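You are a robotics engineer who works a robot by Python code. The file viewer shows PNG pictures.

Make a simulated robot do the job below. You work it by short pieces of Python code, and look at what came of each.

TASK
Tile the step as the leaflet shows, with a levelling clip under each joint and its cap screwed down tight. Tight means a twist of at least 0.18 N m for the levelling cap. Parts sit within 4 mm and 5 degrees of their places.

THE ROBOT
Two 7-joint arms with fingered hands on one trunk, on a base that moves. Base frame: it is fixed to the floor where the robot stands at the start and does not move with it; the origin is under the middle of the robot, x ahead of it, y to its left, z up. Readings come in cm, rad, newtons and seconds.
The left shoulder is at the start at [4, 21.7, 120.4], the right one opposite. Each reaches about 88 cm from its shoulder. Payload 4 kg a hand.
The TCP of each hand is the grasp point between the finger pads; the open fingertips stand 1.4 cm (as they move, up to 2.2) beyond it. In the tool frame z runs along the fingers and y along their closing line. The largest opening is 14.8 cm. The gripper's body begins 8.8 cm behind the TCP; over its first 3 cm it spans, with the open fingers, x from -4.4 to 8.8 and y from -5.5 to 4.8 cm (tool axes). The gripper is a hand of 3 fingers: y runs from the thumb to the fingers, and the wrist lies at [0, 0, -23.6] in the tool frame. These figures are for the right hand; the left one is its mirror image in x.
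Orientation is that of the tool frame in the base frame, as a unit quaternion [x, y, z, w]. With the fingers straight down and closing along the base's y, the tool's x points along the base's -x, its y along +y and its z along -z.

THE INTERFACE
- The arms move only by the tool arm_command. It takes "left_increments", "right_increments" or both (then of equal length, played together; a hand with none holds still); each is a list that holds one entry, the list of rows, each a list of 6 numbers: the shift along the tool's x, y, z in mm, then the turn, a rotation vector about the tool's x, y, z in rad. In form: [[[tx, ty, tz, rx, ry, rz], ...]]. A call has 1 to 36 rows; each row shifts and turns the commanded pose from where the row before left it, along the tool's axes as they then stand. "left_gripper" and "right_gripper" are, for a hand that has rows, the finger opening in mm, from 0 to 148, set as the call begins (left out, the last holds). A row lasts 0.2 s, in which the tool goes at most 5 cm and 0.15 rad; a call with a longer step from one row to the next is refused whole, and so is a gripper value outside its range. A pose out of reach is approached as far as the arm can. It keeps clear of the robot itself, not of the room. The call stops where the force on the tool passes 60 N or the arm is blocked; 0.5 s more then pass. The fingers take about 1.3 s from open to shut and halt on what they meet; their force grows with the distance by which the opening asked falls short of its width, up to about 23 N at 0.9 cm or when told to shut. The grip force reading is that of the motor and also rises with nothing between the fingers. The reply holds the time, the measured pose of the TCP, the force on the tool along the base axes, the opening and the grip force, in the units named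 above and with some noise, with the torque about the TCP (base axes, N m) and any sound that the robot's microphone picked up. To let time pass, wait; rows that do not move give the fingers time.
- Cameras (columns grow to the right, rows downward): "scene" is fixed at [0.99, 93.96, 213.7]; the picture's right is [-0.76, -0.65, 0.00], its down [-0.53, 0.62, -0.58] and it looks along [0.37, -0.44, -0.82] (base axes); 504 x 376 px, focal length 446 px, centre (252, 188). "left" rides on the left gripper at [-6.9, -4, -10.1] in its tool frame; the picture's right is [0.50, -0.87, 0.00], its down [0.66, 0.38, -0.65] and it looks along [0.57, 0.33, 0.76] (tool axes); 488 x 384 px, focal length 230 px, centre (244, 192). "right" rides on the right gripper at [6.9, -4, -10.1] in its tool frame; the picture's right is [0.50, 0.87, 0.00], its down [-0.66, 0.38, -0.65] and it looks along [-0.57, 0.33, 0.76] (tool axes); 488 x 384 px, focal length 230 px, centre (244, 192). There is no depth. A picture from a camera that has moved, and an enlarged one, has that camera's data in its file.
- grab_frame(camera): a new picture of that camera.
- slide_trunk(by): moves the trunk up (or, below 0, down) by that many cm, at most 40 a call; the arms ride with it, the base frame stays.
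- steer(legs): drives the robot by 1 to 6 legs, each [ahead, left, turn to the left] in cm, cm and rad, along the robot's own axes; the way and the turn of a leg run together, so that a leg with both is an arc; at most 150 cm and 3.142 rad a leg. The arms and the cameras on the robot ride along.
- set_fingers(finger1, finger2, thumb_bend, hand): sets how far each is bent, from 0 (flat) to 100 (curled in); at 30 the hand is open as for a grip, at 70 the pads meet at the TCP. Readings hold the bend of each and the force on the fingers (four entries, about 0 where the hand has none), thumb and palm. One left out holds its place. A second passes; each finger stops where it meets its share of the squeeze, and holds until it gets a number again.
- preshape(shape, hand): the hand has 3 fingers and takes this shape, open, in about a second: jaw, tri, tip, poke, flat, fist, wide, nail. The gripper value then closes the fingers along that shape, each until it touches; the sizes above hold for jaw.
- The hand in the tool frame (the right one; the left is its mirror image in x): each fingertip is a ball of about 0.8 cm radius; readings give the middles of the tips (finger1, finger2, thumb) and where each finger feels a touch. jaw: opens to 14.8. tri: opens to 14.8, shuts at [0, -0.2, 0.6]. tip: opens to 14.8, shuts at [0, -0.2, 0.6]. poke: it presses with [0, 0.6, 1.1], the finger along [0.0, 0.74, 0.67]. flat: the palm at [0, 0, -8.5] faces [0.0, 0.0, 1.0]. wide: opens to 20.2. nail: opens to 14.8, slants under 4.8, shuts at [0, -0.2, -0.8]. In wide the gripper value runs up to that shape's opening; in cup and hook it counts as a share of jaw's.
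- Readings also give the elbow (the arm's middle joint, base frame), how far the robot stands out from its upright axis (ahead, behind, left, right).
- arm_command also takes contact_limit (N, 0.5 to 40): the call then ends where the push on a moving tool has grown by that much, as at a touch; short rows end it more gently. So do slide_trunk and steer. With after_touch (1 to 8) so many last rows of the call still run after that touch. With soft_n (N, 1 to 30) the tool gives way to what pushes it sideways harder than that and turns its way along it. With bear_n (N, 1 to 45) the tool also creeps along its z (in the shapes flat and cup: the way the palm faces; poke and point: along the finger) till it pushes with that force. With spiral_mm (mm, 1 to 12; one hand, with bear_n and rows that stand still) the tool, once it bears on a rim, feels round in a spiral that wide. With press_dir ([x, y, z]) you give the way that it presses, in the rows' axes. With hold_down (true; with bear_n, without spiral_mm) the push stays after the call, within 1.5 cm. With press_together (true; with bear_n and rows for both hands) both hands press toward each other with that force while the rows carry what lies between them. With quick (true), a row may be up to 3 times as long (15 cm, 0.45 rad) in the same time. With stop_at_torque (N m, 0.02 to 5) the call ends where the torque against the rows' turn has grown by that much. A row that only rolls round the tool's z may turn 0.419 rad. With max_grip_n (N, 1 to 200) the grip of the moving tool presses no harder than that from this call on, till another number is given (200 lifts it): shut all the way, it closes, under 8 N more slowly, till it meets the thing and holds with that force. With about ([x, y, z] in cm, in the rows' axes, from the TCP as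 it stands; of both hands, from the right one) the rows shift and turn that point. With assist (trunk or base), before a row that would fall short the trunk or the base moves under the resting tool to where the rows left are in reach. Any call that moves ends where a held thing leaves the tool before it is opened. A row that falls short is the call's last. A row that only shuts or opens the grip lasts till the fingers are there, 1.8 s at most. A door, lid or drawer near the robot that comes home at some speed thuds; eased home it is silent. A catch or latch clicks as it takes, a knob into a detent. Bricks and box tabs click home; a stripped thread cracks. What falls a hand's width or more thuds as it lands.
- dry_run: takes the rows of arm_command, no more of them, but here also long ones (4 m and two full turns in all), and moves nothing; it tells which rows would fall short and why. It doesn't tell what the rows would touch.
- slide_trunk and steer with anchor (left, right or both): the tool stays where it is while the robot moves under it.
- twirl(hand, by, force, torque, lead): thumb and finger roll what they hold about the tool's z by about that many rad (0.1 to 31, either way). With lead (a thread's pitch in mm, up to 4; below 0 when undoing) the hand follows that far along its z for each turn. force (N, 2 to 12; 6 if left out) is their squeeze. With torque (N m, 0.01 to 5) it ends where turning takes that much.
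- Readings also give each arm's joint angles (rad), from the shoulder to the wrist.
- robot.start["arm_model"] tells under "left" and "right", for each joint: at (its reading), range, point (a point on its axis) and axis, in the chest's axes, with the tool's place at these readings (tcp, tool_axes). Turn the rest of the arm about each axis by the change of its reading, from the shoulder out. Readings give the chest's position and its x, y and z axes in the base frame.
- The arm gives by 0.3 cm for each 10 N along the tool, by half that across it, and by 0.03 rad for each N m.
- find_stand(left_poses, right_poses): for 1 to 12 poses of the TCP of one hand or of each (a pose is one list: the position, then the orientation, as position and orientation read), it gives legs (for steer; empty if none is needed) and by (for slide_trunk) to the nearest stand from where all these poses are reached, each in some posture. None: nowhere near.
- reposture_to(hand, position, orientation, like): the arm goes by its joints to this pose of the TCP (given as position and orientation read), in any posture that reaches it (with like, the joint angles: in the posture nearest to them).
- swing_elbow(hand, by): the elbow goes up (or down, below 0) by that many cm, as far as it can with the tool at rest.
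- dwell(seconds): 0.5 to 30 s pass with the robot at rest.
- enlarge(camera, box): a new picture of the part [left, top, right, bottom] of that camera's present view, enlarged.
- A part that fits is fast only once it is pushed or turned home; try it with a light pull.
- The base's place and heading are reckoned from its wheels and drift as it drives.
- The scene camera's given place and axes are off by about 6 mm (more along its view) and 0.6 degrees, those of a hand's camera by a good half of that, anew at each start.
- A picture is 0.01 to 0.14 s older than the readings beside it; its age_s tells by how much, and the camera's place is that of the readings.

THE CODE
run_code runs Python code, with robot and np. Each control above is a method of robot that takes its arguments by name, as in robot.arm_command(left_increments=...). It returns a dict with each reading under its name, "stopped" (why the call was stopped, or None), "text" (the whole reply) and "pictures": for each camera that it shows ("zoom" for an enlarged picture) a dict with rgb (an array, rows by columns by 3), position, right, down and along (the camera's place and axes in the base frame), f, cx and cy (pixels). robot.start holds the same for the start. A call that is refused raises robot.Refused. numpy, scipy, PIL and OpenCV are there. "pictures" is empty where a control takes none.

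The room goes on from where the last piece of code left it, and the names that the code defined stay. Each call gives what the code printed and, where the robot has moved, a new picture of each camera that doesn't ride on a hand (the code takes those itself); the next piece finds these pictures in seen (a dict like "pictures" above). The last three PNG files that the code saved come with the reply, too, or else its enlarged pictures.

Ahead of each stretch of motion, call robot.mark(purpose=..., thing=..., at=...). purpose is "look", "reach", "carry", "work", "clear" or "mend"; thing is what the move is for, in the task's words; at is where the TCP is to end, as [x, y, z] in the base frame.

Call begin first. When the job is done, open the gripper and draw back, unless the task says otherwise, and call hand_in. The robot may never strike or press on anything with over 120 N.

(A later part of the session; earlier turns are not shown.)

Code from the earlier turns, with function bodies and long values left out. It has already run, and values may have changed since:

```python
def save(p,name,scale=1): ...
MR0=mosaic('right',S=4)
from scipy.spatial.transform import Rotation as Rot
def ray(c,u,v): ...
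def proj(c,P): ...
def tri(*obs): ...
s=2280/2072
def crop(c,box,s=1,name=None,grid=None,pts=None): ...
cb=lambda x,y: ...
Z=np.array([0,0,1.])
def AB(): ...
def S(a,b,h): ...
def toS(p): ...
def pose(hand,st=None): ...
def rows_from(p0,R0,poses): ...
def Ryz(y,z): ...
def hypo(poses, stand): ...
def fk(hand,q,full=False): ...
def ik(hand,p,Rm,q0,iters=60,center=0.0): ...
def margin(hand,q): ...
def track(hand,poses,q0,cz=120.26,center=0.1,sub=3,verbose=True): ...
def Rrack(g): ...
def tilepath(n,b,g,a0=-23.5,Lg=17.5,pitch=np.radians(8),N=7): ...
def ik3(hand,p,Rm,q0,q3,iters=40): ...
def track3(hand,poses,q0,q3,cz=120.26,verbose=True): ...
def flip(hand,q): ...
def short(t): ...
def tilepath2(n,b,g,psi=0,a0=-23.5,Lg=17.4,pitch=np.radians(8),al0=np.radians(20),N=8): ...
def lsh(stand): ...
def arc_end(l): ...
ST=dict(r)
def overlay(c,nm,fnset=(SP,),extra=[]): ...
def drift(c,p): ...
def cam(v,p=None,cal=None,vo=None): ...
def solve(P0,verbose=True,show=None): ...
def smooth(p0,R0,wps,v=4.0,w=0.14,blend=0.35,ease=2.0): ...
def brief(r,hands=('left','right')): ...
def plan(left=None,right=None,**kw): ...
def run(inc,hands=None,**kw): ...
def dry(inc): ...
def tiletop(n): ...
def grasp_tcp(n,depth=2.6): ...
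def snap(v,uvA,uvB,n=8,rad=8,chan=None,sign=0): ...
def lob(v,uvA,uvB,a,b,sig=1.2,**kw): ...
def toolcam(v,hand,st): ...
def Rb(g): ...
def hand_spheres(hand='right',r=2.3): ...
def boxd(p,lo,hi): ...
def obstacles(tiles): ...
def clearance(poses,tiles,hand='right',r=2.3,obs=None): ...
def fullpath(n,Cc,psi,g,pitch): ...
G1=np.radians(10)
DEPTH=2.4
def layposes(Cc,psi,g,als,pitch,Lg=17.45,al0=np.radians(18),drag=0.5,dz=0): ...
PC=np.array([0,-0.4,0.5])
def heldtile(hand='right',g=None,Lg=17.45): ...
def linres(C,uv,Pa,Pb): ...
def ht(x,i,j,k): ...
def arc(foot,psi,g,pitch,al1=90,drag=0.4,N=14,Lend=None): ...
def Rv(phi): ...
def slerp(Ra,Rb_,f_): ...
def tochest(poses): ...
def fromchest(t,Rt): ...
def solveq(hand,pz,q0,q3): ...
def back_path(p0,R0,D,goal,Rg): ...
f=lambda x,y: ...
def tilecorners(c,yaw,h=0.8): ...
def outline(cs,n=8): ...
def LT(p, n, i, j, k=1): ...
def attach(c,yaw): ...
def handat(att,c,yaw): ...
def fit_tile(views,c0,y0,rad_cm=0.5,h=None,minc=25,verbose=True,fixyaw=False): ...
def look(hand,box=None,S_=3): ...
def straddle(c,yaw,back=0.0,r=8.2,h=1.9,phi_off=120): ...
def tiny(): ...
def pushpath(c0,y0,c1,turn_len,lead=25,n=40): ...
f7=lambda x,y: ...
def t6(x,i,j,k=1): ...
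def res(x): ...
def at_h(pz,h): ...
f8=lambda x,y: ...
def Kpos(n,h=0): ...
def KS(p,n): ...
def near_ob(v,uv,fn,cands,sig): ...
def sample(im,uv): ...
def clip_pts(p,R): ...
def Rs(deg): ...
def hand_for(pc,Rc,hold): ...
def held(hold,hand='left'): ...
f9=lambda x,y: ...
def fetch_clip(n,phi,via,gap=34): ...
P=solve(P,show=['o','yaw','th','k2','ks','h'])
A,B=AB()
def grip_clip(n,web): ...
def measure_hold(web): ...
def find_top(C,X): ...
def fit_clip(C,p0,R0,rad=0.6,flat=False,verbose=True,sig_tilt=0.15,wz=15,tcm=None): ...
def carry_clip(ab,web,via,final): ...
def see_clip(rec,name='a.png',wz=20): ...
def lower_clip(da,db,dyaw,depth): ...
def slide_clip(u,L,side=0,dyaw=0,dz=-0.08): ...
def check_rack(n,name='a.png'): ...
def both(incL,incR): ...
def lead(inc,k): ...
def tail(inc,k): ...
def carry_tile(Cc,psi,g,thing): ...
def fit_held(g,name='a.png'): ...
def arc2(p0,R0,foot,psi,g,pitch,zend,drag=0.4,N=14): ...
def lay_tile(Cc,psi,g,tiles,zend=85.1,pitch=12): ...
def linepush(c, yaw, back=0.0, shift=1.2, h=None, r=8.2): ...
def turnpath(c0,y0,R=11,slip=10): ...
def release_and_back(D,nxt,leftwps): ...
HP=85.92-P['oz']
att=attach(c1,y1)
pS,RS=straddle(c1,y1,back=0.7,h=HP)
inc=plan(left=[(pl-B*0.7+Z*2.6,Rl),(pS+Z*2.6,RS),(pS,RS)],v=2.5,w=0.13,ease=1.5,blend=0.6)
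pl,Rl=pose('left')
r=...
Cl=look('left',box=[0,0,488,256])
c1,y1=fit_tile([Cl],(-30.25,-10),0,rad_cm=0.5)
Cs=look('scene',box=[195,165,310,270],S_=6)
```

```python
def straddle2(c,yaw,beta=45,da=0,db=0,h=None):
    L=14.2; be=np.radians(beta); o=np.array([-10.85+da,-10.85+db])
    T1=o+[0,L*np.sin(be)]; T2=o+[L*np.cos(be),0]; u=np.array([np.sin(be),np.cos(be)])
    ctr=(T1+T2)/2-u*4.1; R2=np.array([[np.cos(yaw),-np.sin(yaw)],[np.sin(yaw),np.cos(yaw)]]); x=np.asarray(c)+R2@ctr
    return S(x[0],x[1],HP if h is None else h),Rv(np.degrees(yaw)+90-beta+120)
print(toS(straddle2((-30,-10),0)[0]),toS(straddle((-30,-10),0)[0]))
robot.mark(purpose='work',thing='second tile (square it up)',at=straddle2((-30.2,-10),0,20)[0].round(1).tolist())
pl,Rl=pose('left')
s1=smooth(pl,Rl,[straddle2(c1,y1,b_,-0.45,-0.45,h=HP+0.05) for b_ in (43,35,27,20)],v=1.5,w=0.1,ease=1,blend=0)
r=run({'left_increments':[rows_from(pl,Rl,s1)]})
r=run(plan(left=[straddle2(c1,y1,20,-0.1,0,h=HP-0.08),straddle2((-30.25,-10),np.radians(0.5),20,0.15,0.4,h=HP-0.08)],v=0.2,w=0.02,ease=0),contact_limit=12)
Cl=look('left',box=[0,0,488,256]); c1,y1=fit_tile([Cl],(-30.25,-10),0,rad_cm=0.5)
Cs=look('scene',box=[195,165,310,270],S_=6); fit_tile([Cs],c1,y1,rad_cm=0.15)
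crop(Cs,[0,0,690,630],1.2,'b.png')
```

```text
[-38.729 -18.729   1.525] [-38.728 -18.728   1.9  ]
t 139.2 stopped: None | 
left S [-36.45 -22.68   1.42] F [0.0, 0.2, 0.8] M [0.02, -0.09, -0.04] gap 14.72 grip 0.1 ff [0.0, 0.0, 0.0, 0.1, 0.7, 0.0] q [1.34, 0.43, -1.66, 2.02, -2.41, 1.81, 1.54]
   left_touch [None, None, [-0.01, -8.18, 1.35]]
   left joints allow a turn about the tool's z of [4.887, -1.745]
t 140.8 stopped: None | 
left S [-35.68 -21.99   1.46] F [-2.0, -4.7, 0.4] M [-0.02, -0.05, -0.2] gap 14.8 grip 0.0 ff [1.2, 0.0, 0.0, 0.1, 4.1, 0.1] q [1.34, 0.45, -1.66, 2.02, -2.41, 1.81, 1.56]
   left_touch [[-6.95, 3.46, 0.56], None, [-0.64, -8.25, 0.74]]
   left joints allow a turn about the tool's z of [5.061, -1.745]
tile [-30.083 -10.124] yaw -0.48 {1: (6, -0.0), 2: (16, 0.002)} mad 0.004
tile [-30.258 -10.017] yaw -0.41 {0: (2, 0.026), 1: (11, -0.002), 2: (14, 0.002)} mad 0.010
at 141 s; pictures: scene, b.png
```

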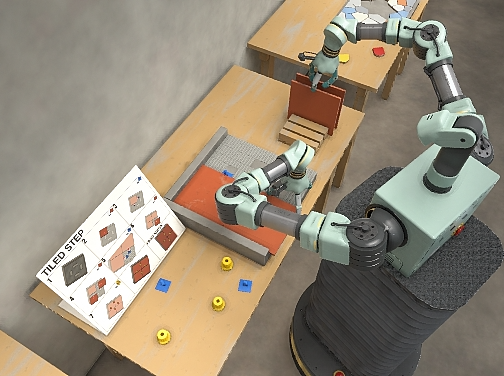

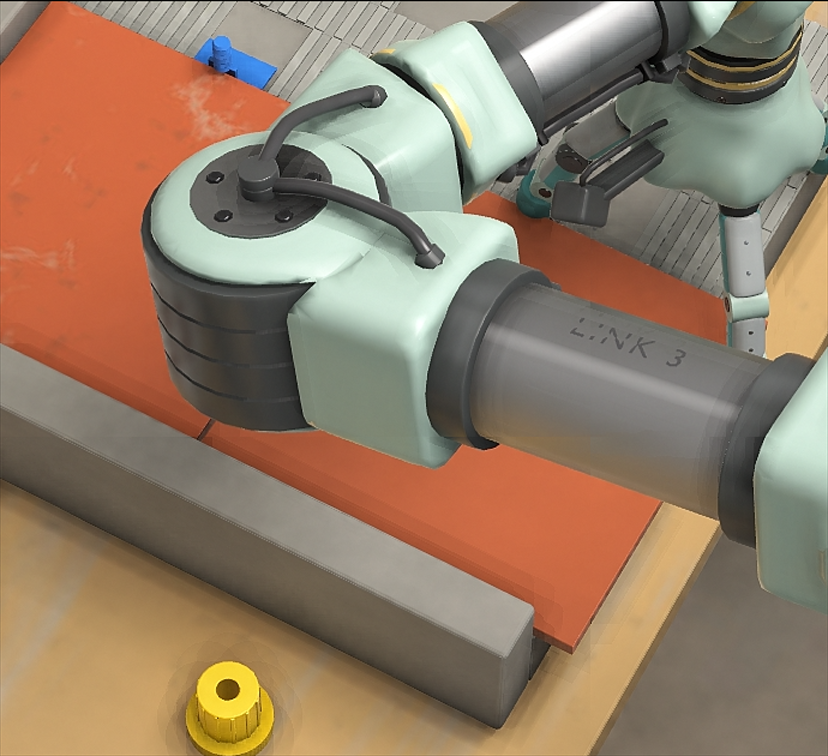

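```python
tile3=(c1.copy(),y1)
ob_=check_rack(3); print(toS(pose('right')[0]),toS(tiletop(3)-Z*DEPTH-Rb(G1).apply(PC)))
print('block top',[toS(tri((cam('M0'),*cb(*a)),(cam('MR3'),*f8(*b)))[0]) for a,b in [((143,1029),(764,85)),((188,965),(828,128))]])
save(robot.grab_frame(camera='right')['pictures']['right'],'b.png',2)
```

```text
edge offsets in b [0.02 0.02]
[-25.343 -60.923  19.405] [-25.383 -60.959  14.89 ]
block top [array([-17.354, -48.319,   0.567]), array([-17.325, -50.845,   0.54 ])]
at 141 s; pictures: a.png, b.png
```

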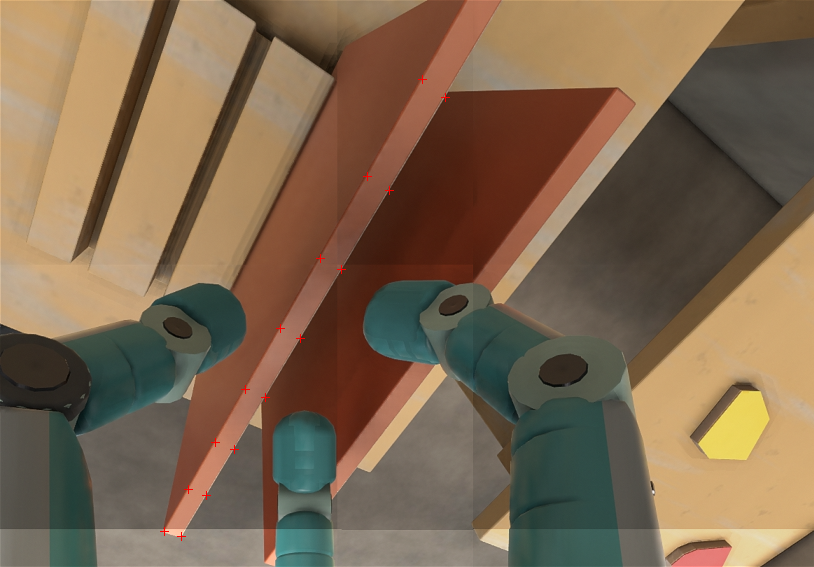

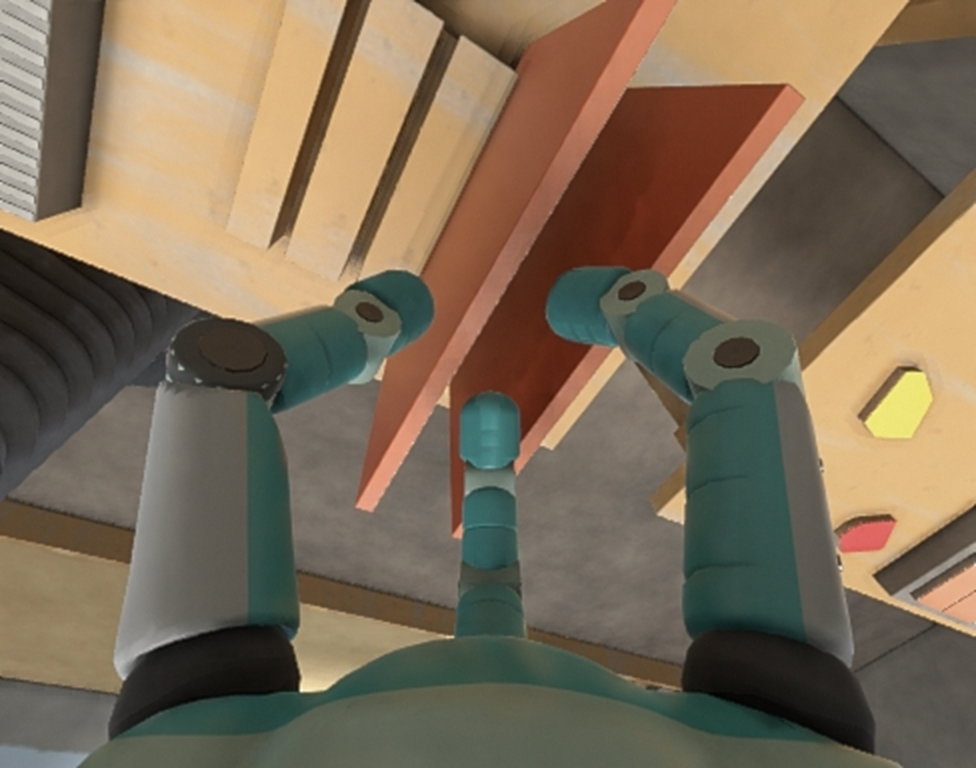

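```python
def obstacles(tiles):
    ob_={'table':([-42.3,-80,-8],[22,48,-4.35]),'bed':([-38.2,-38.2,-5],[0,0,0.15]),'block':([-33.3,-72,-5],[-17.3,-48.2,0.6]),'wallL':([-38.2,0,-5],[2.9,2.9,3]),'wallF':([0,-38.2,-5],[2.9,0,3])}
    for n in tiles:
        c=toS(tiletop(n)); ob_[f'tile{n}']=([c[0]-10,c[1]-0.4,c[2]-20],[c[0]+10,c[1]+0.4,c[2]])
    return ob_
Rr=Rb(G1); gp=tiletop(3)-Z*DEPTH-Rr.apply(PC)+A*0.15-B*0.08
pl,Rl=pose('left'); wait=S(-38,-3,9)
incL=plan(left=[(pl-(A+B)*0.6+Z*0.8,Rl),(pl-(A+B)*0.8+Z*5,Rl),(wait,Rv(150))],v=3.5,ease=2,blend=0.5)
incR=plan(right=[(gp+Z*3.3,Rr),(gp,Rr)],v=0.6,ease=2)
robot.mark(purpose='reach',thing='third tile',at=gp.round(1).tolist())
r=run(both(incL,incR)); print(pose('right')[0]-gp)
r=run({'right_increments':[[[0.]*6]*2]},right_gripper=0); print(r['right_fingertips'],pose('right')[0]-gp)
Cc=(-34.0,-34.2)
print(clearance(layposes(Cc,np.radians(27),G1,np.radians(np.linspace(20,90,9)),np.radians(12)),[4],r=1.3))
```

```text
t 144.0 stopped: None | 
left S [-38.04  -2.86   8.97] F [-0.6, 0.3, -1.1] M [-0.01, 0.02, 0.02] gap 14.78 grip 0.1 ff [0.0, 0.1, 0.1, 0.1, 0.0, 0.0] q [1.59, 1.03, -1.74, 2.5, -2.24, 1.78, 0.77]
right S [-25.25 -61.16  14.9 ] F [-0.5, -0.7, -0.4] M [-0.03, -0.02, -0.01] gap 3.84 grip 0.1 ff [0.0, 0.1, 0.1, 0.1, 0.0, 0.0] q [1.92, 0.56, -2.2, 1.26, -1.53, 1.29, -1.73]
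   left joints allow a turn about the tool's z of [4.014, -2.793]
   right joints allow a turn about the tool's z of [4.712, -1.222]
[ 0.01  -0.117  0.014]
t 145.9 stopped: None | 
right S [-25.17 -61.1   14.86] F [0.1, 0.3, -0.9] M [0.02, 0.02, -0.03] gap 0.75 grip 23.5 ff [0.0, 0.0, 0.0, 0.1, 21.7, 0.0] q [1.92, 0.56, -2.2, 1.26, -1.53, 1.29, -1.73]
   left_mean force [0.12, 0.1, 0.08]
   right_mean force [0.28, 0.14, 0.16]
   right_touch [None, None, [-0.03, -0.91, 0.61]]
   right joints allow a turn about the tool's z of [4.712, -1.222]
[[0.45, 0.47, 0.48], [-0.63, 0.52, 0.43], [-0.02, -1.31, 0.61]] [ 0.07  -0.047 -0.026]
{'table': (np.float64(1.8), 'finger', 8), 'bed': (np.float64(1.3), 'finger', 8), 'block': (np.float64(2.7), 'finger', 8)}
at 146 s; pictures: scene
```

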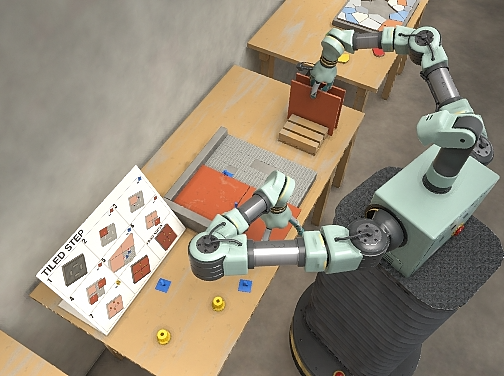

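```python
def carry_tile(Cc,psi,g,thing,hover=2.0):
    D=B*np.cos(psi)+A*np.sin(psi)
    lay=layposes(Cc,psi,g,np.radians([18,90]),np.radians(12)); p1,R1=lay[0]; p1=p1+D*1.1; p0,R0=pose('right')
    mid=(p0*0.25+p1*0.75); mid[2]=p0[2]+6.0
    seq=smooth(p0,R0,[(p0+Z*6.6,R0),(mid,slerp(R0,R1,0.75)),(p1+Z*hover,R1)],v=2.5,w=0.1,ease=3,blend=0.33)
    inc=tail({'right_increments':[rows_from(p0,R0,seq)]},2)
    t=robot.dry_run(right_increments=[rows_from(p0,R0,seq[1::2]+layposes(Cc,psi-np.radians(2),g,np.radians(np.linspace(20,90,12)),np.radians(12)))])['text']; print(len(seq),short(t))
    if 'every row' not in t: return False
    robot.mark(purpose='carry',thing=thing,at=lay[-1][0].round(1).tolist()); r=run(inc); return True
if carry_tile(Cc,np.radians(29),G1,'third tile'): foot_now,psi=fit_held(G1)
```

```text
19 every row is in reach
t 150.3 stopped: None | 
right S [-31.08 -28.79  18.93] F [-0.4, -0.8, -7.2] M [-0.18, 0.02, 0.0] gap 0.74 grip 22.8 ff [0.0, 0.1, 0.0, 0.1, 20.8, 0.0] q [2.05, 0.3, -2.0, 1.96, -1.76, 1.02, -0.04]
   left_mean force [0.25, -0.02, -0.14]
   right_mean force [-0.08, 0.0, -6.5]
   right_touch [None, None, [0.0, -0.9, 0.47]]
   right joints allow a turn about the tool's z of [3.84, -2.967]
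[16, 18, 14, 16] mad 0.41 [-0.391  0.124  0.092] [-5.131  0.473 -1.347]
foot [-20.493 -30.014   1.696] [-38.066 -20.468   1.449] psi 28.511950243949848
at 150 s; pictures: scene, a.png
```

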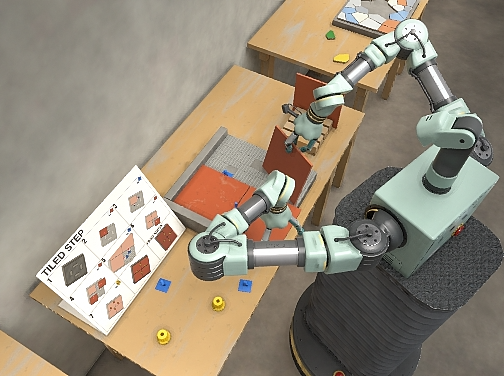

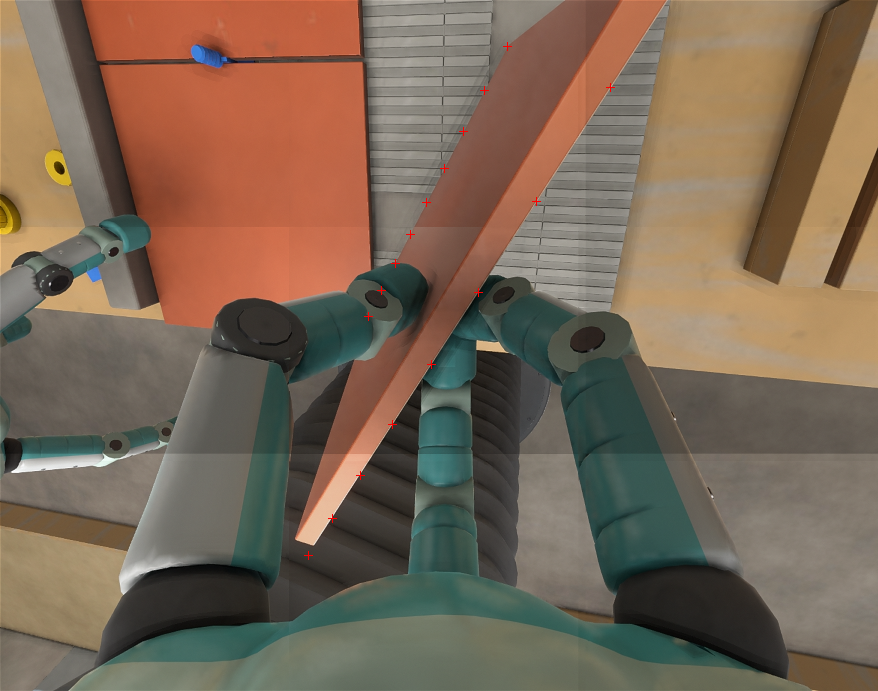

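```python
def lay_tile(Cc,psi,g,tiles,zend=84.85,pitch=12,drag=-0.5):
    D=B*np.cos(psi)+A*np.sin(psi); goal=S(Cc[0],Cc[1],0)+D*(10+drag); goal[2]=84.4
    p0,R0=pose('right'); p1=p0+goal-foot_now; print('shift',toS(p1)-toS(p0))
    ps=arc2(p1,R0,goal,psi,g,np.radians(pitch),zend,drag=drag); print(clearance(ps,tiles,r=1.3))
    pm=p1.copy(); pm[2]=p0[2]-0.3
    s1=smooth(p0,R0,[(pm,R0),(p1,R0)],v=0.55,ease=1); s2=smooth(p1,R0,ps,v=2.0,w=0.085,ease=3.5,blend=0)
    inc=tail({'right_increments':[rows_from(p0,R0,s1+s2)]},3)
    t=robot.dry_run(**inc)['text']; print(len(inc['right_increments'][0]),short(t))
    if 'every row' not in t: return None
    r=run(inc); print('z',pose('right')[0][2],pose('right')[0]-ps[-1][0]); return D
foot_now=foot_now+np.cross(B*np.cos(psi)+A*np.sin(psi),Z)*0.2
Cc=(-33.7,-34.3)
D=lay_tile(Cc,psi,G1,[4])
Cs=look('scene',box=[250,135,365,220],S_=6); c0,y0=fit_tile([Cs],Cc,-psi,rad_cm=0.7)
crop(Cs,[0,0,690,510],1.2,'a.png',pts=[proj(Cs,x) for x in outline(tilecorners(c0,y0,P['th']))])
```

```text
shift [-0.062 -0.616 -1.568]
al0 12.8 al1 88.9 Lg 17.36 lat -0.0
{'table': (np.float64(2.3), 'finger', 13), 'bed': (np.float64(1.2), 'finger', 13), 'block': (np.float64(2.8), 'finger', 13)}
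24 every row is in reach
t 155.1 stopped: None | 
right S [-37.65 -41.2    0.41] F [0.5, -0.8, -2.7] M [0.09, -0.05, 0.01] gap 0.74 grip 22.8 ff [0.1, 0.0, 0.0, 0.1, 23.6, 0.1] q [1.28, 0.89, -2.24, 1.75, -2.06, -0.69, 0.3]
   left_mean force [-0.08, 0.21, 0.17]
   right_mean force [0.07, -0.12, -3.18]
   right_touch [None, None, [0.04, -0.66, 0.52]]
   right joints allow a turn about the tool's z of [2.793, -3.84]
z 84.81 [-0.087 -0.012 -0.051]
tile [-33.9   -34.001] yaw -28.51 {0: (8, 0.179), 1: (24, -0.003), 2: (18, 0.01), 3: (24, 0.005)} mad 0.022
at 155 s; pictures: scene, a.png
```

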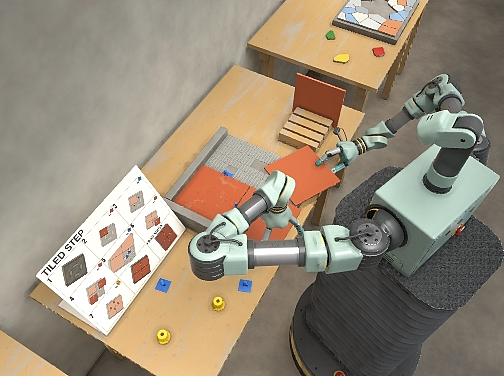

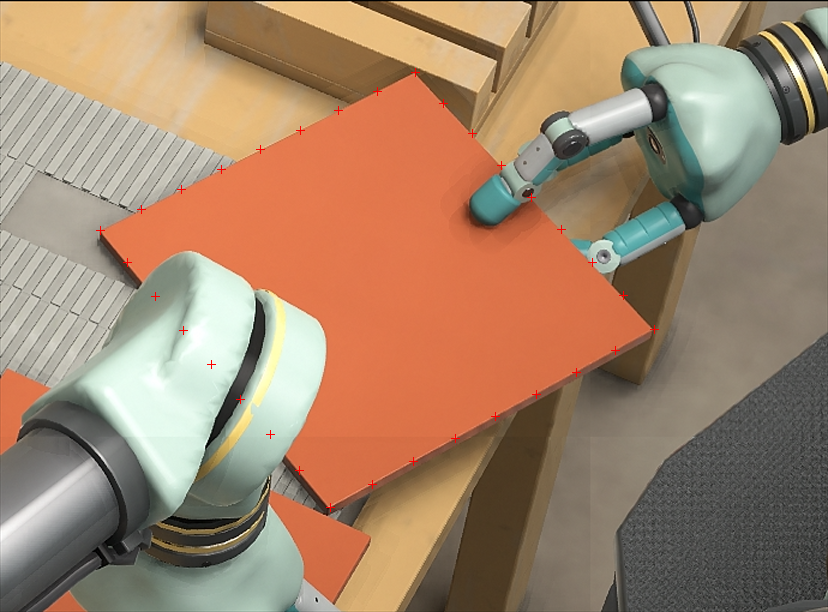

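```python
G4=np.radians(20); Rr4=Rb(G4); gp4=tiletop(4)-Z*DEPTH-Rr4.apply(PC)
c0=np.array([-33.9,-34.1]); y0=np.radians(-28.5)
pS,RS=straddle2(c0,y0,52,-0.6,-0.6); print(toS(pS))
inc=release_and_back(D,(gp4+Z*4.6,Rr4),[(pS+Z*5.5+B*6,RS),(pS+Z*2.2,RS)])
p0,R0=pose('right'); print(clearance(smooth(p0,R0,back_path(p0-Z*0.28,R0,D,gp4+Z*4.6,Rr4)),[4],r=2.6))
```

```text
[-46.959 -36.545   1.525]
22 12 25 right hand would fall short: row 10, 11, 12, 13, 14, 15, 16, 17, 18, 19 (row 10: joint 3, 5 at its end (1 is at the shoulder); short by 0.8 cm and 0.035 rad; another posture of the arm reaches the last pose; with assist the robot looks for a place from which the rows are in reach)
{'table': (np.float64(2.1), 'finger', 0), 'bed': (np.float64(2.3), 'finger', 0), 'block': (np.float64(3.2), 'finger', 0), 'tile4': (np.float64(1.1), 'finger', 15)}
at 155 s; pictures: scene
```

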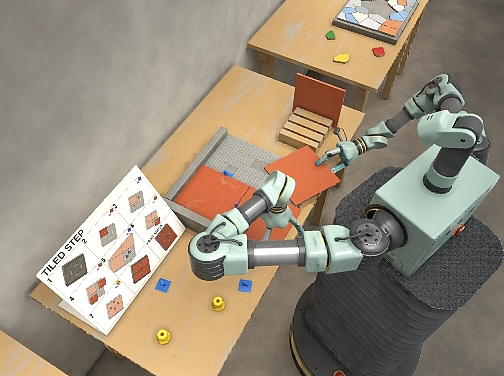

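```python
t_,Rt_,pts,axs=fk('right',ST['right_joint angles'],True); fa=fromchest(pts[5],Rt_)[0]-fromchest(pts[3],Rt_)[0]; fa/=np.linalg.norm(fa)
sv=lambda v:np.array([v@A,v@B,v[2]]).round(2)
print('forearm',sv(fa),'axis5',sv(Rot.from_matrix(np.array(ST['chest axes']).T).apply(axs[4])),'tool z',sv(R0.apply([0,0,1])))
p1=p0-Z*0.28; goal=gp4+Z*4.6; cands={}
for yaw in (0,-12,12,-25):
    for k,(f1,z1,f2,z2) in {'a':(0.3,3.5,0.6,14),'b':(0.45,4.5,0.7,13),'c':(0.35,7,0.6,15)}.items():
        Y=Rot.from_rotvec(Z*np.radians(yaw))
        wp=[(p1-D*4.8+Z*0.2,slerp(R0,Rr4,0.04)),(p1-D*5+Z*z1,Y*slerp(R0,Rr4,f1)),(p1+D*0+Z*z2,Y*slerp(R0,Rr4,f2)),(goal+Z*3.2-A*3+B*8,Rr4),(goal,Rr4)]
        seq=smooth(p1,R0,wp,v=3.2,w=0.12,ease=2); t=robot.dry_run(right_increments=[rows_from(p0,R0,[(p1,R0)]+seq)])['text']
        cands[(yaw,k)]=wp; print(yaw,k,len(seq),short(t)[:110],clearance(seq,[4],r=2.6) if 'every' in t else '')
```

```text
forearm [ 0.53  0.39 -0.76] axis5 [ 0.49  0.48 -0.73] tool z [ 0.61  0.76 -0.22]
0 a 19 right hand would fall short: row 8, 9, 10, 11, 12, 13, 14, 15, 16 (row 8: joint 3, 5 at its end (1 is at the s 
0 b 21 right hand would fall short: row 9, 10, 11, 12, 13, 14, 15, 16, 17, 18 (row 9: joint 3, 5 at its end (1 is at  
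0 c 19 right hand would fall short: row 8, 9, 10, 11, 12, 13, 14, 15, 16 (row 8: joint 3, 5 at its end (1 is at the s 
-12 a 19 every row is in reach {'table': (np.float64(1.9), 'finger', 0), 'bed': (np.float64(2.0), 'finger', 0), 'block': (np.float64(3.1), 'finger', 0), 'tile4': (np.float64(1.0), 'finger', 17)}
-12 b 20 every row is in reach {'table': (np.float64(1.9), 'finger', 0), 'bed': (np.float64(2.0), 'finger', 0), 'block': (np.float64(3.1), 'finger', 0), 'tile4': (np.float64(1.0), 'finger', 18)}
-12 c 19 every row is in reach {'table': (np.float64(1.9), 'finger', 0), 'bed': (np.float64(2.0), 'finger', 0), 'block': (np.float64(3.0), 'finger', 0), 'tile4': (np.float64(1.0), 'finger', 17)}
12 a 20 right hand would fall short: row 8, 9, 10, 11, 12, 13, 14, 15, 16, 17 (row 8: joint 3, 5 at its end (1 is at t 
12 b 21 right hand would fall short: row 9, 10, 11, 12, 13, 14, 15, 16, 17, 18 (row 9: joint 3, 5 at its end (1 is at  
12 c 20 right hand would fall short: row 8, 9, 10, 11, 12, 13, 14, 15, 16, 17 (row 8: joint 3, 5 at its end (1 is at t 
-25 a 21 every row is in reach {'table': (np.float64(1.9), 'finger', 0), 'bed': (np.float64(2.0), 'finger', 0), 'block': (np.float64(3.0), 'finger', 0), 'tile4': (np.float64(1.0), 'finger', 19)}
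-25 b 21 every row is in reach {'table': (np.float64(1.9), 'finger', 0), 'bed': (np.float64(2.0), 'finger', 0), 'block': (np.float64(3.0), 'finger', 0), 'tile4': (np.float64(1.0), 'finger', 19)}
-25 c 20 every row is in reach {'table': (np.float64(1.9), 'finger', 0), 'bed': (np.float64(2.0), 'finger', 0), 'block': (np.float64(3.0), 'finger', 0), 'tile4': (np.float64(1.0), 'finger', 18)}
at 155 s; pictures: scene
```

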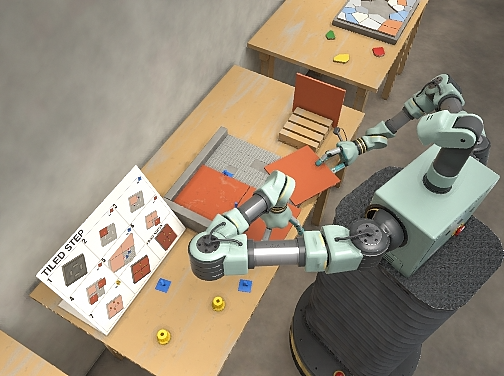

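```python
def back_path(p1,R0,D,goal,Rg,yaw=-14):
    Y=Rot.from_rotvec(Z*np.radians(yaw))
    return [(p1-D*4.8+Z*0.25,slerp(R0,Rg,0.04)),(p1-D*5+Z*7,Y*slerp(R0,Rg,0.35)),(p1+Z*15,Y*slerp(R0,Rg,0.6)),(goal+Z*3.2-A*3+B*8,Rg),(goal,Rg)]
inc=release_and_back(D,(gp4+Z*4.8,Rr4),[(pS+Z*5.5+B*6,RS),(pS+Z*2.2,RS)])
if inc:
    robot.mark(purpose='reach',thing='third tile (right hand lets go, left hand comes to push it)',at=pS.round(1).tolist())
    r=run(inc,right_gripper=38)
    Cl=look('left',box=[0,0,488,256]); Cs=look('scene',box=[250,135,365,220],S_=6); c0,y0=fit_tile([Cl,Cs],c0,y0,rad_cm=0.8)
    crop(Cl,[0,0,1464,768],0.6,'a.png',pts=[proj(Cl,x) for x in outline(tilecorners(c0,y0,P['th']))])
    save(robot.grab_frame(camera='right')['pictures']['right'],'b.png',2)
```

```text
22 12 25 every row is in reach
t 161.3 stopped: None | 
left S [-47.14 -36.94   3.82] F [0.2, 0.8, 0.0] M [0.0, -0.01, 0.0] gap 14.78 grip 0.0 ff [0.0, 0.0, 0.0, 0.0, 0.0, 0.1] q [1.48, -0.06, -1.74, 1.82, -2.24, 1.74, 0.85]
right S [-25.35 -65.69  19.77] F [-0.6, 0.6, -0.6] M [0.0, -0.02, -0.01] gap 3.89 grip 0.1 ff [0.0, 0.0, 0.0, 0.0, 0.0, 0.0] q [2.0, 0.71, -2.14, 1.33, -1.58, 1.23, -1.75]
   left joints allow a turn about the tool's z of [4.014, -2.618]
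   right joints allow a turn about the tool's z of [4.712, -1.222]
tile [-33.712 -34.132] yaw -28.44 {0: (19, 0.032), 1: (24, -0.012), 2: (26, 0.036)} mad 0.037
at 161 s; pictures: scene, a.png, b.png
```

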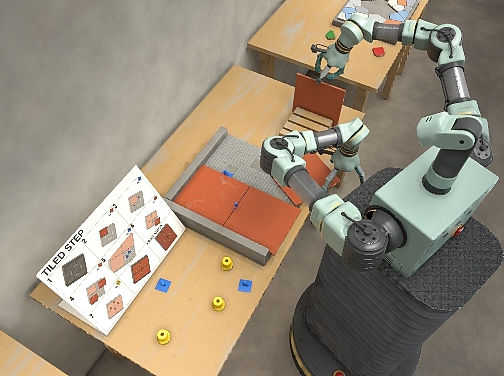

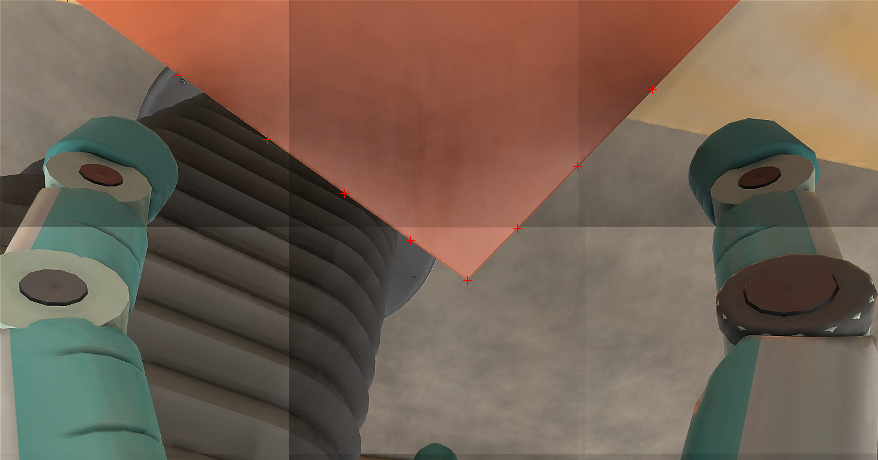

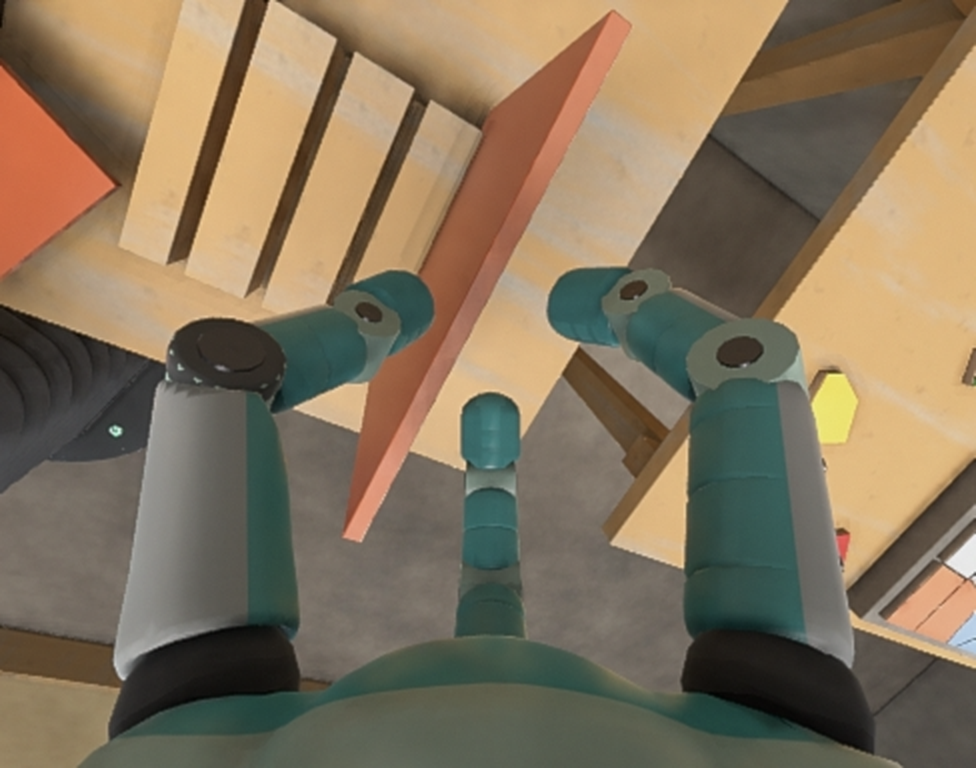

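```python
cE=np.array([-11.3,-31.1]); Lp=np.linalg.norm(cE-c0)
tp=[(c0+(cE-c0)*s_/Lp,y0*max(0,1-s_/18.5)) for s_ in np.linspace(0,Lp,24)[1:]]
pl,Rl=pose('left'); BETA=46
robot.mark(purpose='carry',thing='third tile',at=straddle2((-10,-30.25),0,BETA)[0].round(1).tolist())
s1=smooth(pl,Rl,[straddle2(c0,y0,BETA,-0.6,-0.6),straddle2(c0,y0,BETA)],v=0.8,ease=1,blend=0.4)
s2=smooth(*s1[-1],[straddle2(c,y,BETA) for c,y in tp[:14]],v=1.3,w=0.06,ease=1.5,blend=0)
inc={'left_increments':[rows_from(pl,Rl,s1+s2)]}
print(short(robot.dry_run(left_increments=[rows_from(pl,Rl,s1+s2+[straddle2((-9.6,-29.9),0,BETA)])])['text']))
r=run(inc)
Cl=look('left',box=[0,0,488,256]); c1,y1=fit_tile([Cl],*tp[13],rad_cm=1.2); print(tp[13][0],np.degrees(tp[13][1]))
crop(Cl,[0,0,1464,768],0.6,'a.png',pts=[proj(Cl,x) for x in outline(tilecorners(c1,y1,P['th']))])
```

```text
every row is in reach
t 165.9 stopped: None | 
left S [-29.91 -39.48   1.52] F [-2.5, -1.4, -0.1] M [-0.01, 0.0, 0.1] gap 14.74 grip 0.1 ff [2.9, 0.0, 0.0, 0.0, 1.4, 0.1] q [1.44, -0.02, -1.71, 1.22, -2.15, 1.67, 0.7]
   left_touch [[-7.19, 3.5, 0.68], None, [-0.56, -7.99, 0.57]]
   left joints allow a turn about the tool's z of [3.665, -2.618]
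tile [-20.071 -32.265] yaw -7.03 {1: (12, -0.002), 2: (13, -0.002)} mad 0.002
[-20.07  -32.287] -7.27825355052219
at 166 s; pictures: scene, a.png
```

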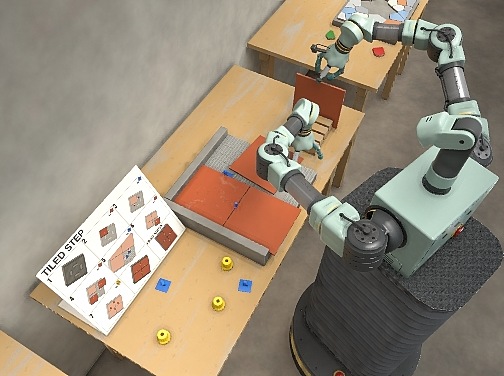

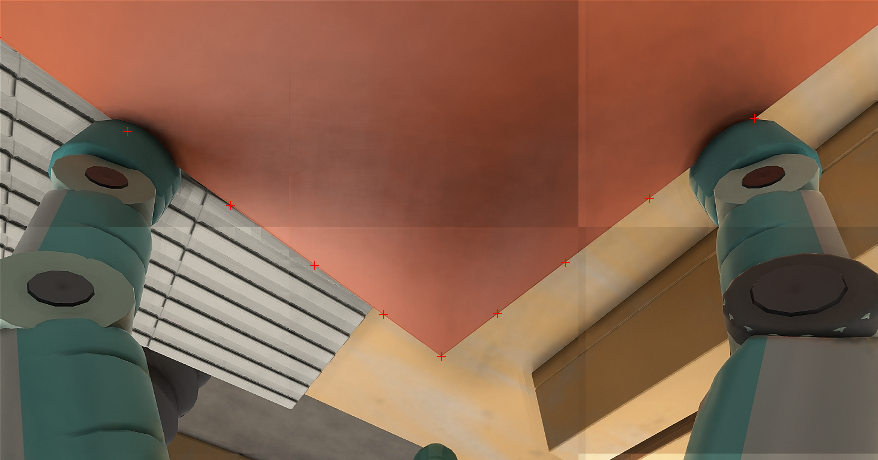

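```python
att=attach(c1,y1)
wp=[at_h(handat(att,c,y),HP) for c,y in tp[14:]]+[at_h(handat(att,(-10.9,-31.0),0),HP)]
r=run(plan(left=wp,v=1.3,w=0.06,ease=2,blend=0))
Cl=look('left',box=[0,0,488,256]); c1,y1=fit_tile([Cl],(-10.9,-31.0),0,rad_cm=0.7)
Cs=look('scene',box=[205,120,290,190],S_=6); crop(Cs,[0,0,510,420],1.6,'b.png')
```

```text
t 168.5 stopped: None | 
left S [-19.67 -39.37   1.49] F [-2.4, -1.5, -0.1] M [-0.01, 0.0, 0.21] gap 14.78 grip 0.0 ff [2.9, 0.0, 0.0, 0.1, 0.4, 0.0] q [1.44, -0.12, -1.71, 0.67, -2.06, 1.66, 0.38]
   left_touch [[-7.32, 3.33, 0.53], None, [-0.73, -8.02, 0.68]]
   left joints allow a turn about the tool's z of [3.316, -2.793]
tile [-10.66  -30.909] yaw 0.54 {1: (12, -0.001), 2: (12, -0.0)} mad 0.003
at 169 s; pictures: scene, b.png
```

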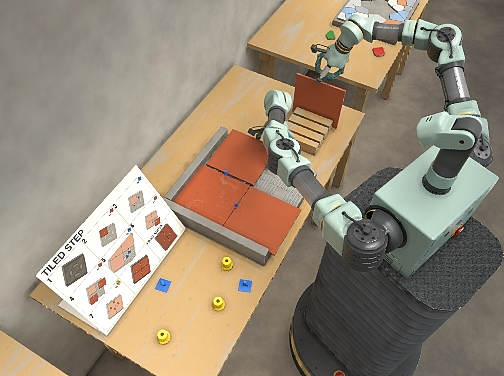

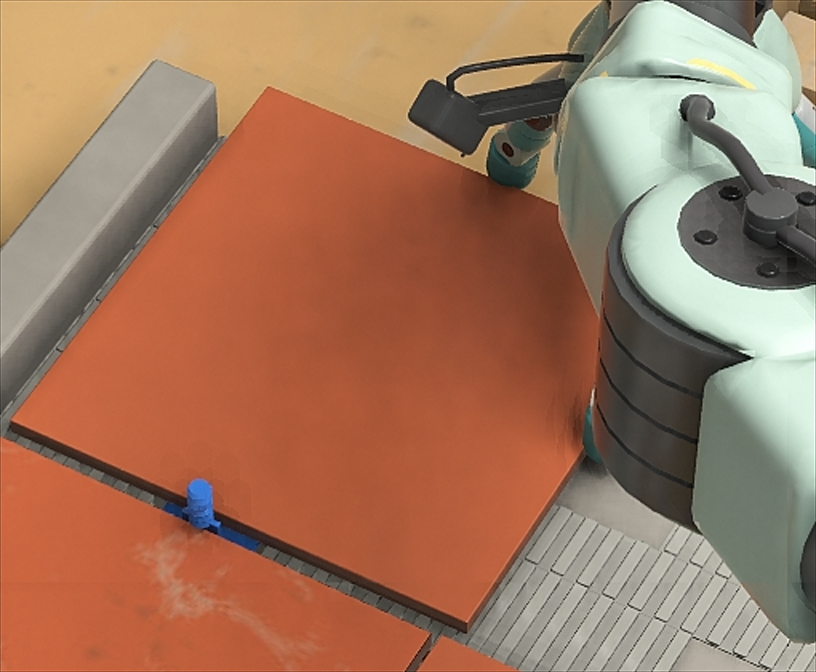

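```python
att=attach(c1,y1)
r=run(plan(left=[at_h(handat(att,(-9.75,-30.75),np.radians(-0.1)),HP-0.05),at_h(handat(att,(-9.78,-29.75),np.radians(-0.1)),HP-0.05)],v=0.25,w=0.02,ease=0,blend=0.2),contact_limit=12)
Cl=look('left',box=[0,0,488,256]); c1,y1=fit_tile([Cl],(-10,-30.25),0,rad_cm=0.5)
Cs=look('scene',box=[205,120,290,190],S_=6); fit_tile([Cs],c1,y1,rad_cm=0.12); crop(Cs,[0,0,510,420],1.6,'b.png')
```

```text
t 170.7 stopped: None | 
left S [-18.99 -38.48   1.57] F [-0.9, -4.0, -1.3] M [-0.07, 0.02, -0.15] gap 14.81 grip 0.0 ff [1.9, 0.1, 0.0, 0.0, 3.6, 0.1] q [1.44, -0.1, -1.72, 0.68, -2.05, 1.66, 0.34]
   left_touch [[-7.29, 3.51, 0.66], None, [-0.62, -8.15, 0.57]]
   left joints allow a turn about the tool's z of [3.316, -2.793]
tile [ -9.754 -30.218] yaw -0.09 {1: (13, -0.003), 2: (12, 0.0)} mad 0.004
tile [ -9.585 -30.162] yaw -0.13 {1: (1, 0.0), 2: (15, 0.0)} mad 0.000
at 171 s; pictures: scene, b.png
```

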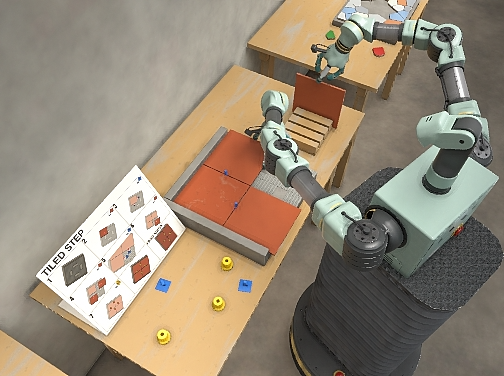

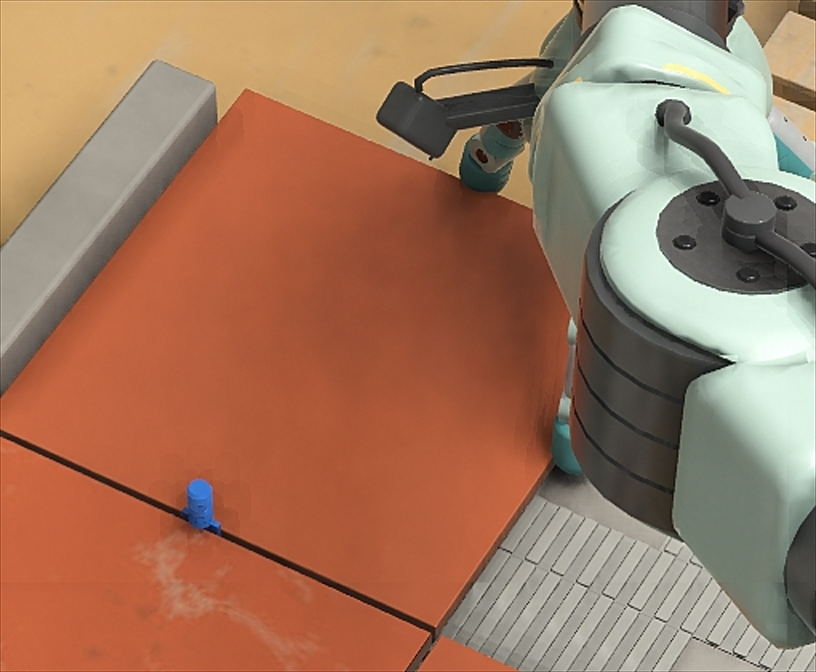

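```python
tile2=(c1.copy(),y1)
Cs=look('scene',S_=4); save(Cs,'a.png',0.75)
crop(MR0,[1230,1000,1480,1300],3,'b.png')
```

```text
at 171 s; pictures: a.png, b.png
```

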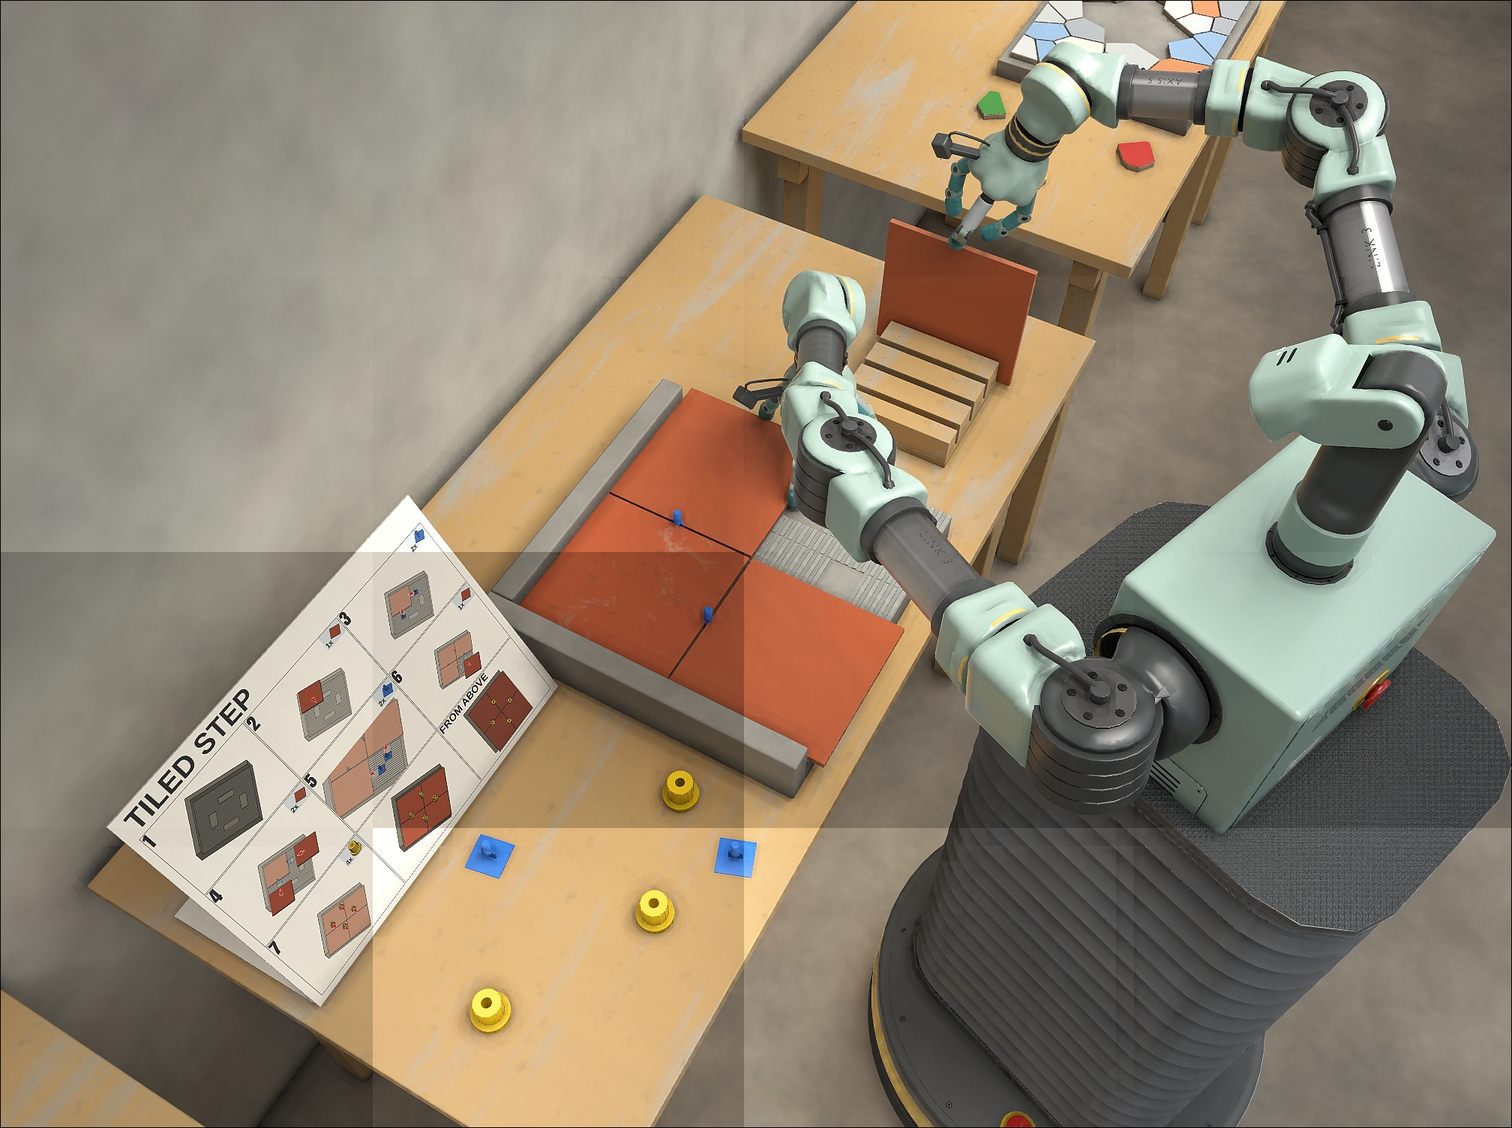

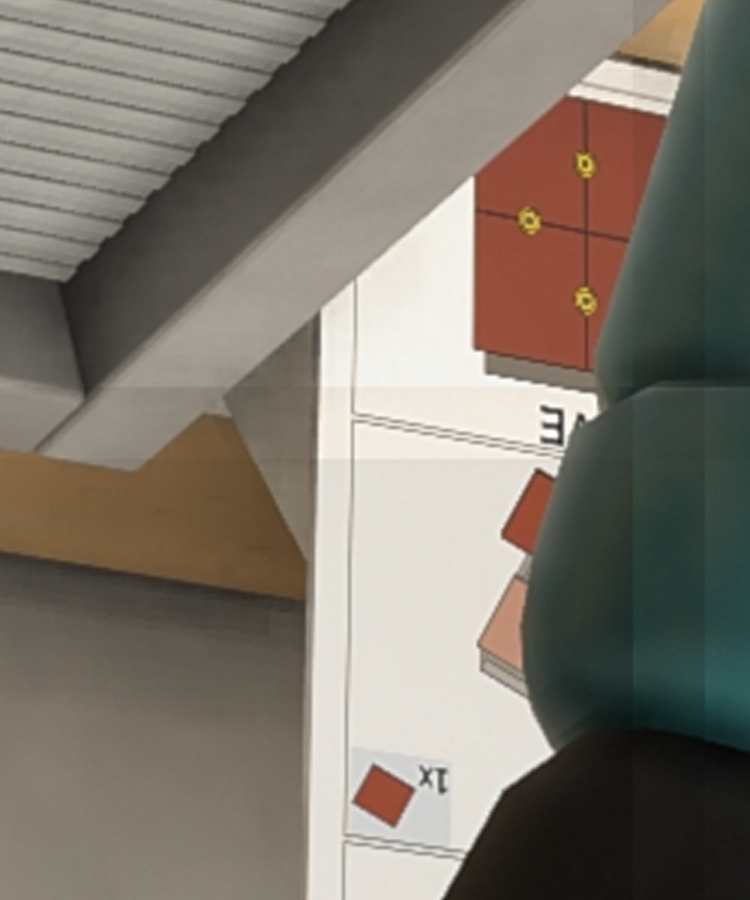

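```python
Cs0=cam('M0')
for nm,uv,b_ in (('apex left',(85,1231),45.5),('apex right',(631,628),3.5)):
    o,d=ray(Cs0,uv[0]*s,uv[1]*s); t=(b_-toS(o)[1])/(d@B); print(nm,toS(o+d*t))
def tent_hit(c,x):
    for t in np.linspace(0.02,0.99,120):
        p=c+(x-c)*t; z=p[2]+4.4
        if p[2]<3 and ((0<p[1]<2.9 and p[0]<2.9) or (0<p[0]<2.9 and p[1]<2.9)): return True
    for a0,sl in ((-7.6,0.36),(11.4,-0.31)):
        f0=c[0]-a0-sl*(c[2]+4.4); f1=x[0]-a0-sl*(x[2]+4.4)
        if f0*f1<0:
            p=c+(x-c)*f0/(f0-f1)
            if 3.5<p[1]<45.5 and p[2]+4.4<28: return True
    return False
grid=[np.array([a,b,-1.5]) for a in range(-4,21,3) for b in range(7,46,4)]
camL=np.array([-6.9,-4,-10.1]); alongL=np.array([0.57,0.33,0.76])
out=[]
for a in (-6,-2,2,6):
  for b in (-14,-8):
    for h in (10,16):
      for fw in (0.35,0.7):
        R=Ryz(A*np.cos(0.7)+B*np.sin(0.7),-Z+A*fw+B*0.3); p=S(a,b,h); c=toS(p+R.apply(camL))
        q,e=solveq('left',(p,R),[1.5,0.5,-1.8,1.0,-1.9,1.2,-2],-1.8)
        vis=np.mean([not tent_hit(c,x) for x in grid])
        if e<0.01 and margin('left',q)[0]>0.25 and q[3]>0.45: out.append((round(vis,2),a,b,h,fw,c.round(0).tolist(),np.round(q,2).tolist()))
for o in sorted(out,reverse=True)[:8]: print(o)
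tiny()
```

```text
apex left [ 7.954 45.5   20.832]
apex right [ 7.39   3.5   21.648]
(np.float64(0.97), 6, -14, 16, 0.7, [3.0, -24.0, 23.0], [1.63, 0.29, -1.8, 0.77, -2.46, 1.52, -1.87])
(np.float64(0.96), 6, -8, 16, 0.7, [3.0, -18.0, 23.0], [1.65, 0.46, -1.8, 0.97, -2.49, 1.52, -1.84])
(np.float64(0.86), 2, -14, 16, 0.35, [0.0, -24.0, 23.0], [1.65, 0.18, -1.8, 0.52, -2.31, 1.76, -2.28])
(np.float64(0.84), 6, -8, 10, 0.7, [3.0, -18.0, 17.0], [1.55, 0.45, -1.8, 0.94, -2.51, 1.43, -1.76])
(np.float64(0.83), 6, -14, 10, 0.7, [3.0, -24.0, 17.0], [1.53, 0.27, -1.8, 0.73, -2.47, 1.42, -1.79])
(np.float64(0.81), 2, -8, 16, 0.35, [0.0, -18.0, 23.0], [1.68, 0.39, -1.8, 0.8, -2.34, 1.76, -2.21])
(np.float64(0.77), 2, -8, 10, 0.35, [0.0, -18.0, 17.0], [1.58, 0.38, -1.8, 0.78, -2.34, 1.65, -2.12])
(np.float64(0.77), 2, -14, 10, 0.35, [0.0, -24.0, 17.0], [1.56, 0.17, -1.8, 0.5, -2.3, 1.65, -2.2])
at 171 s; pictures: t.png
```

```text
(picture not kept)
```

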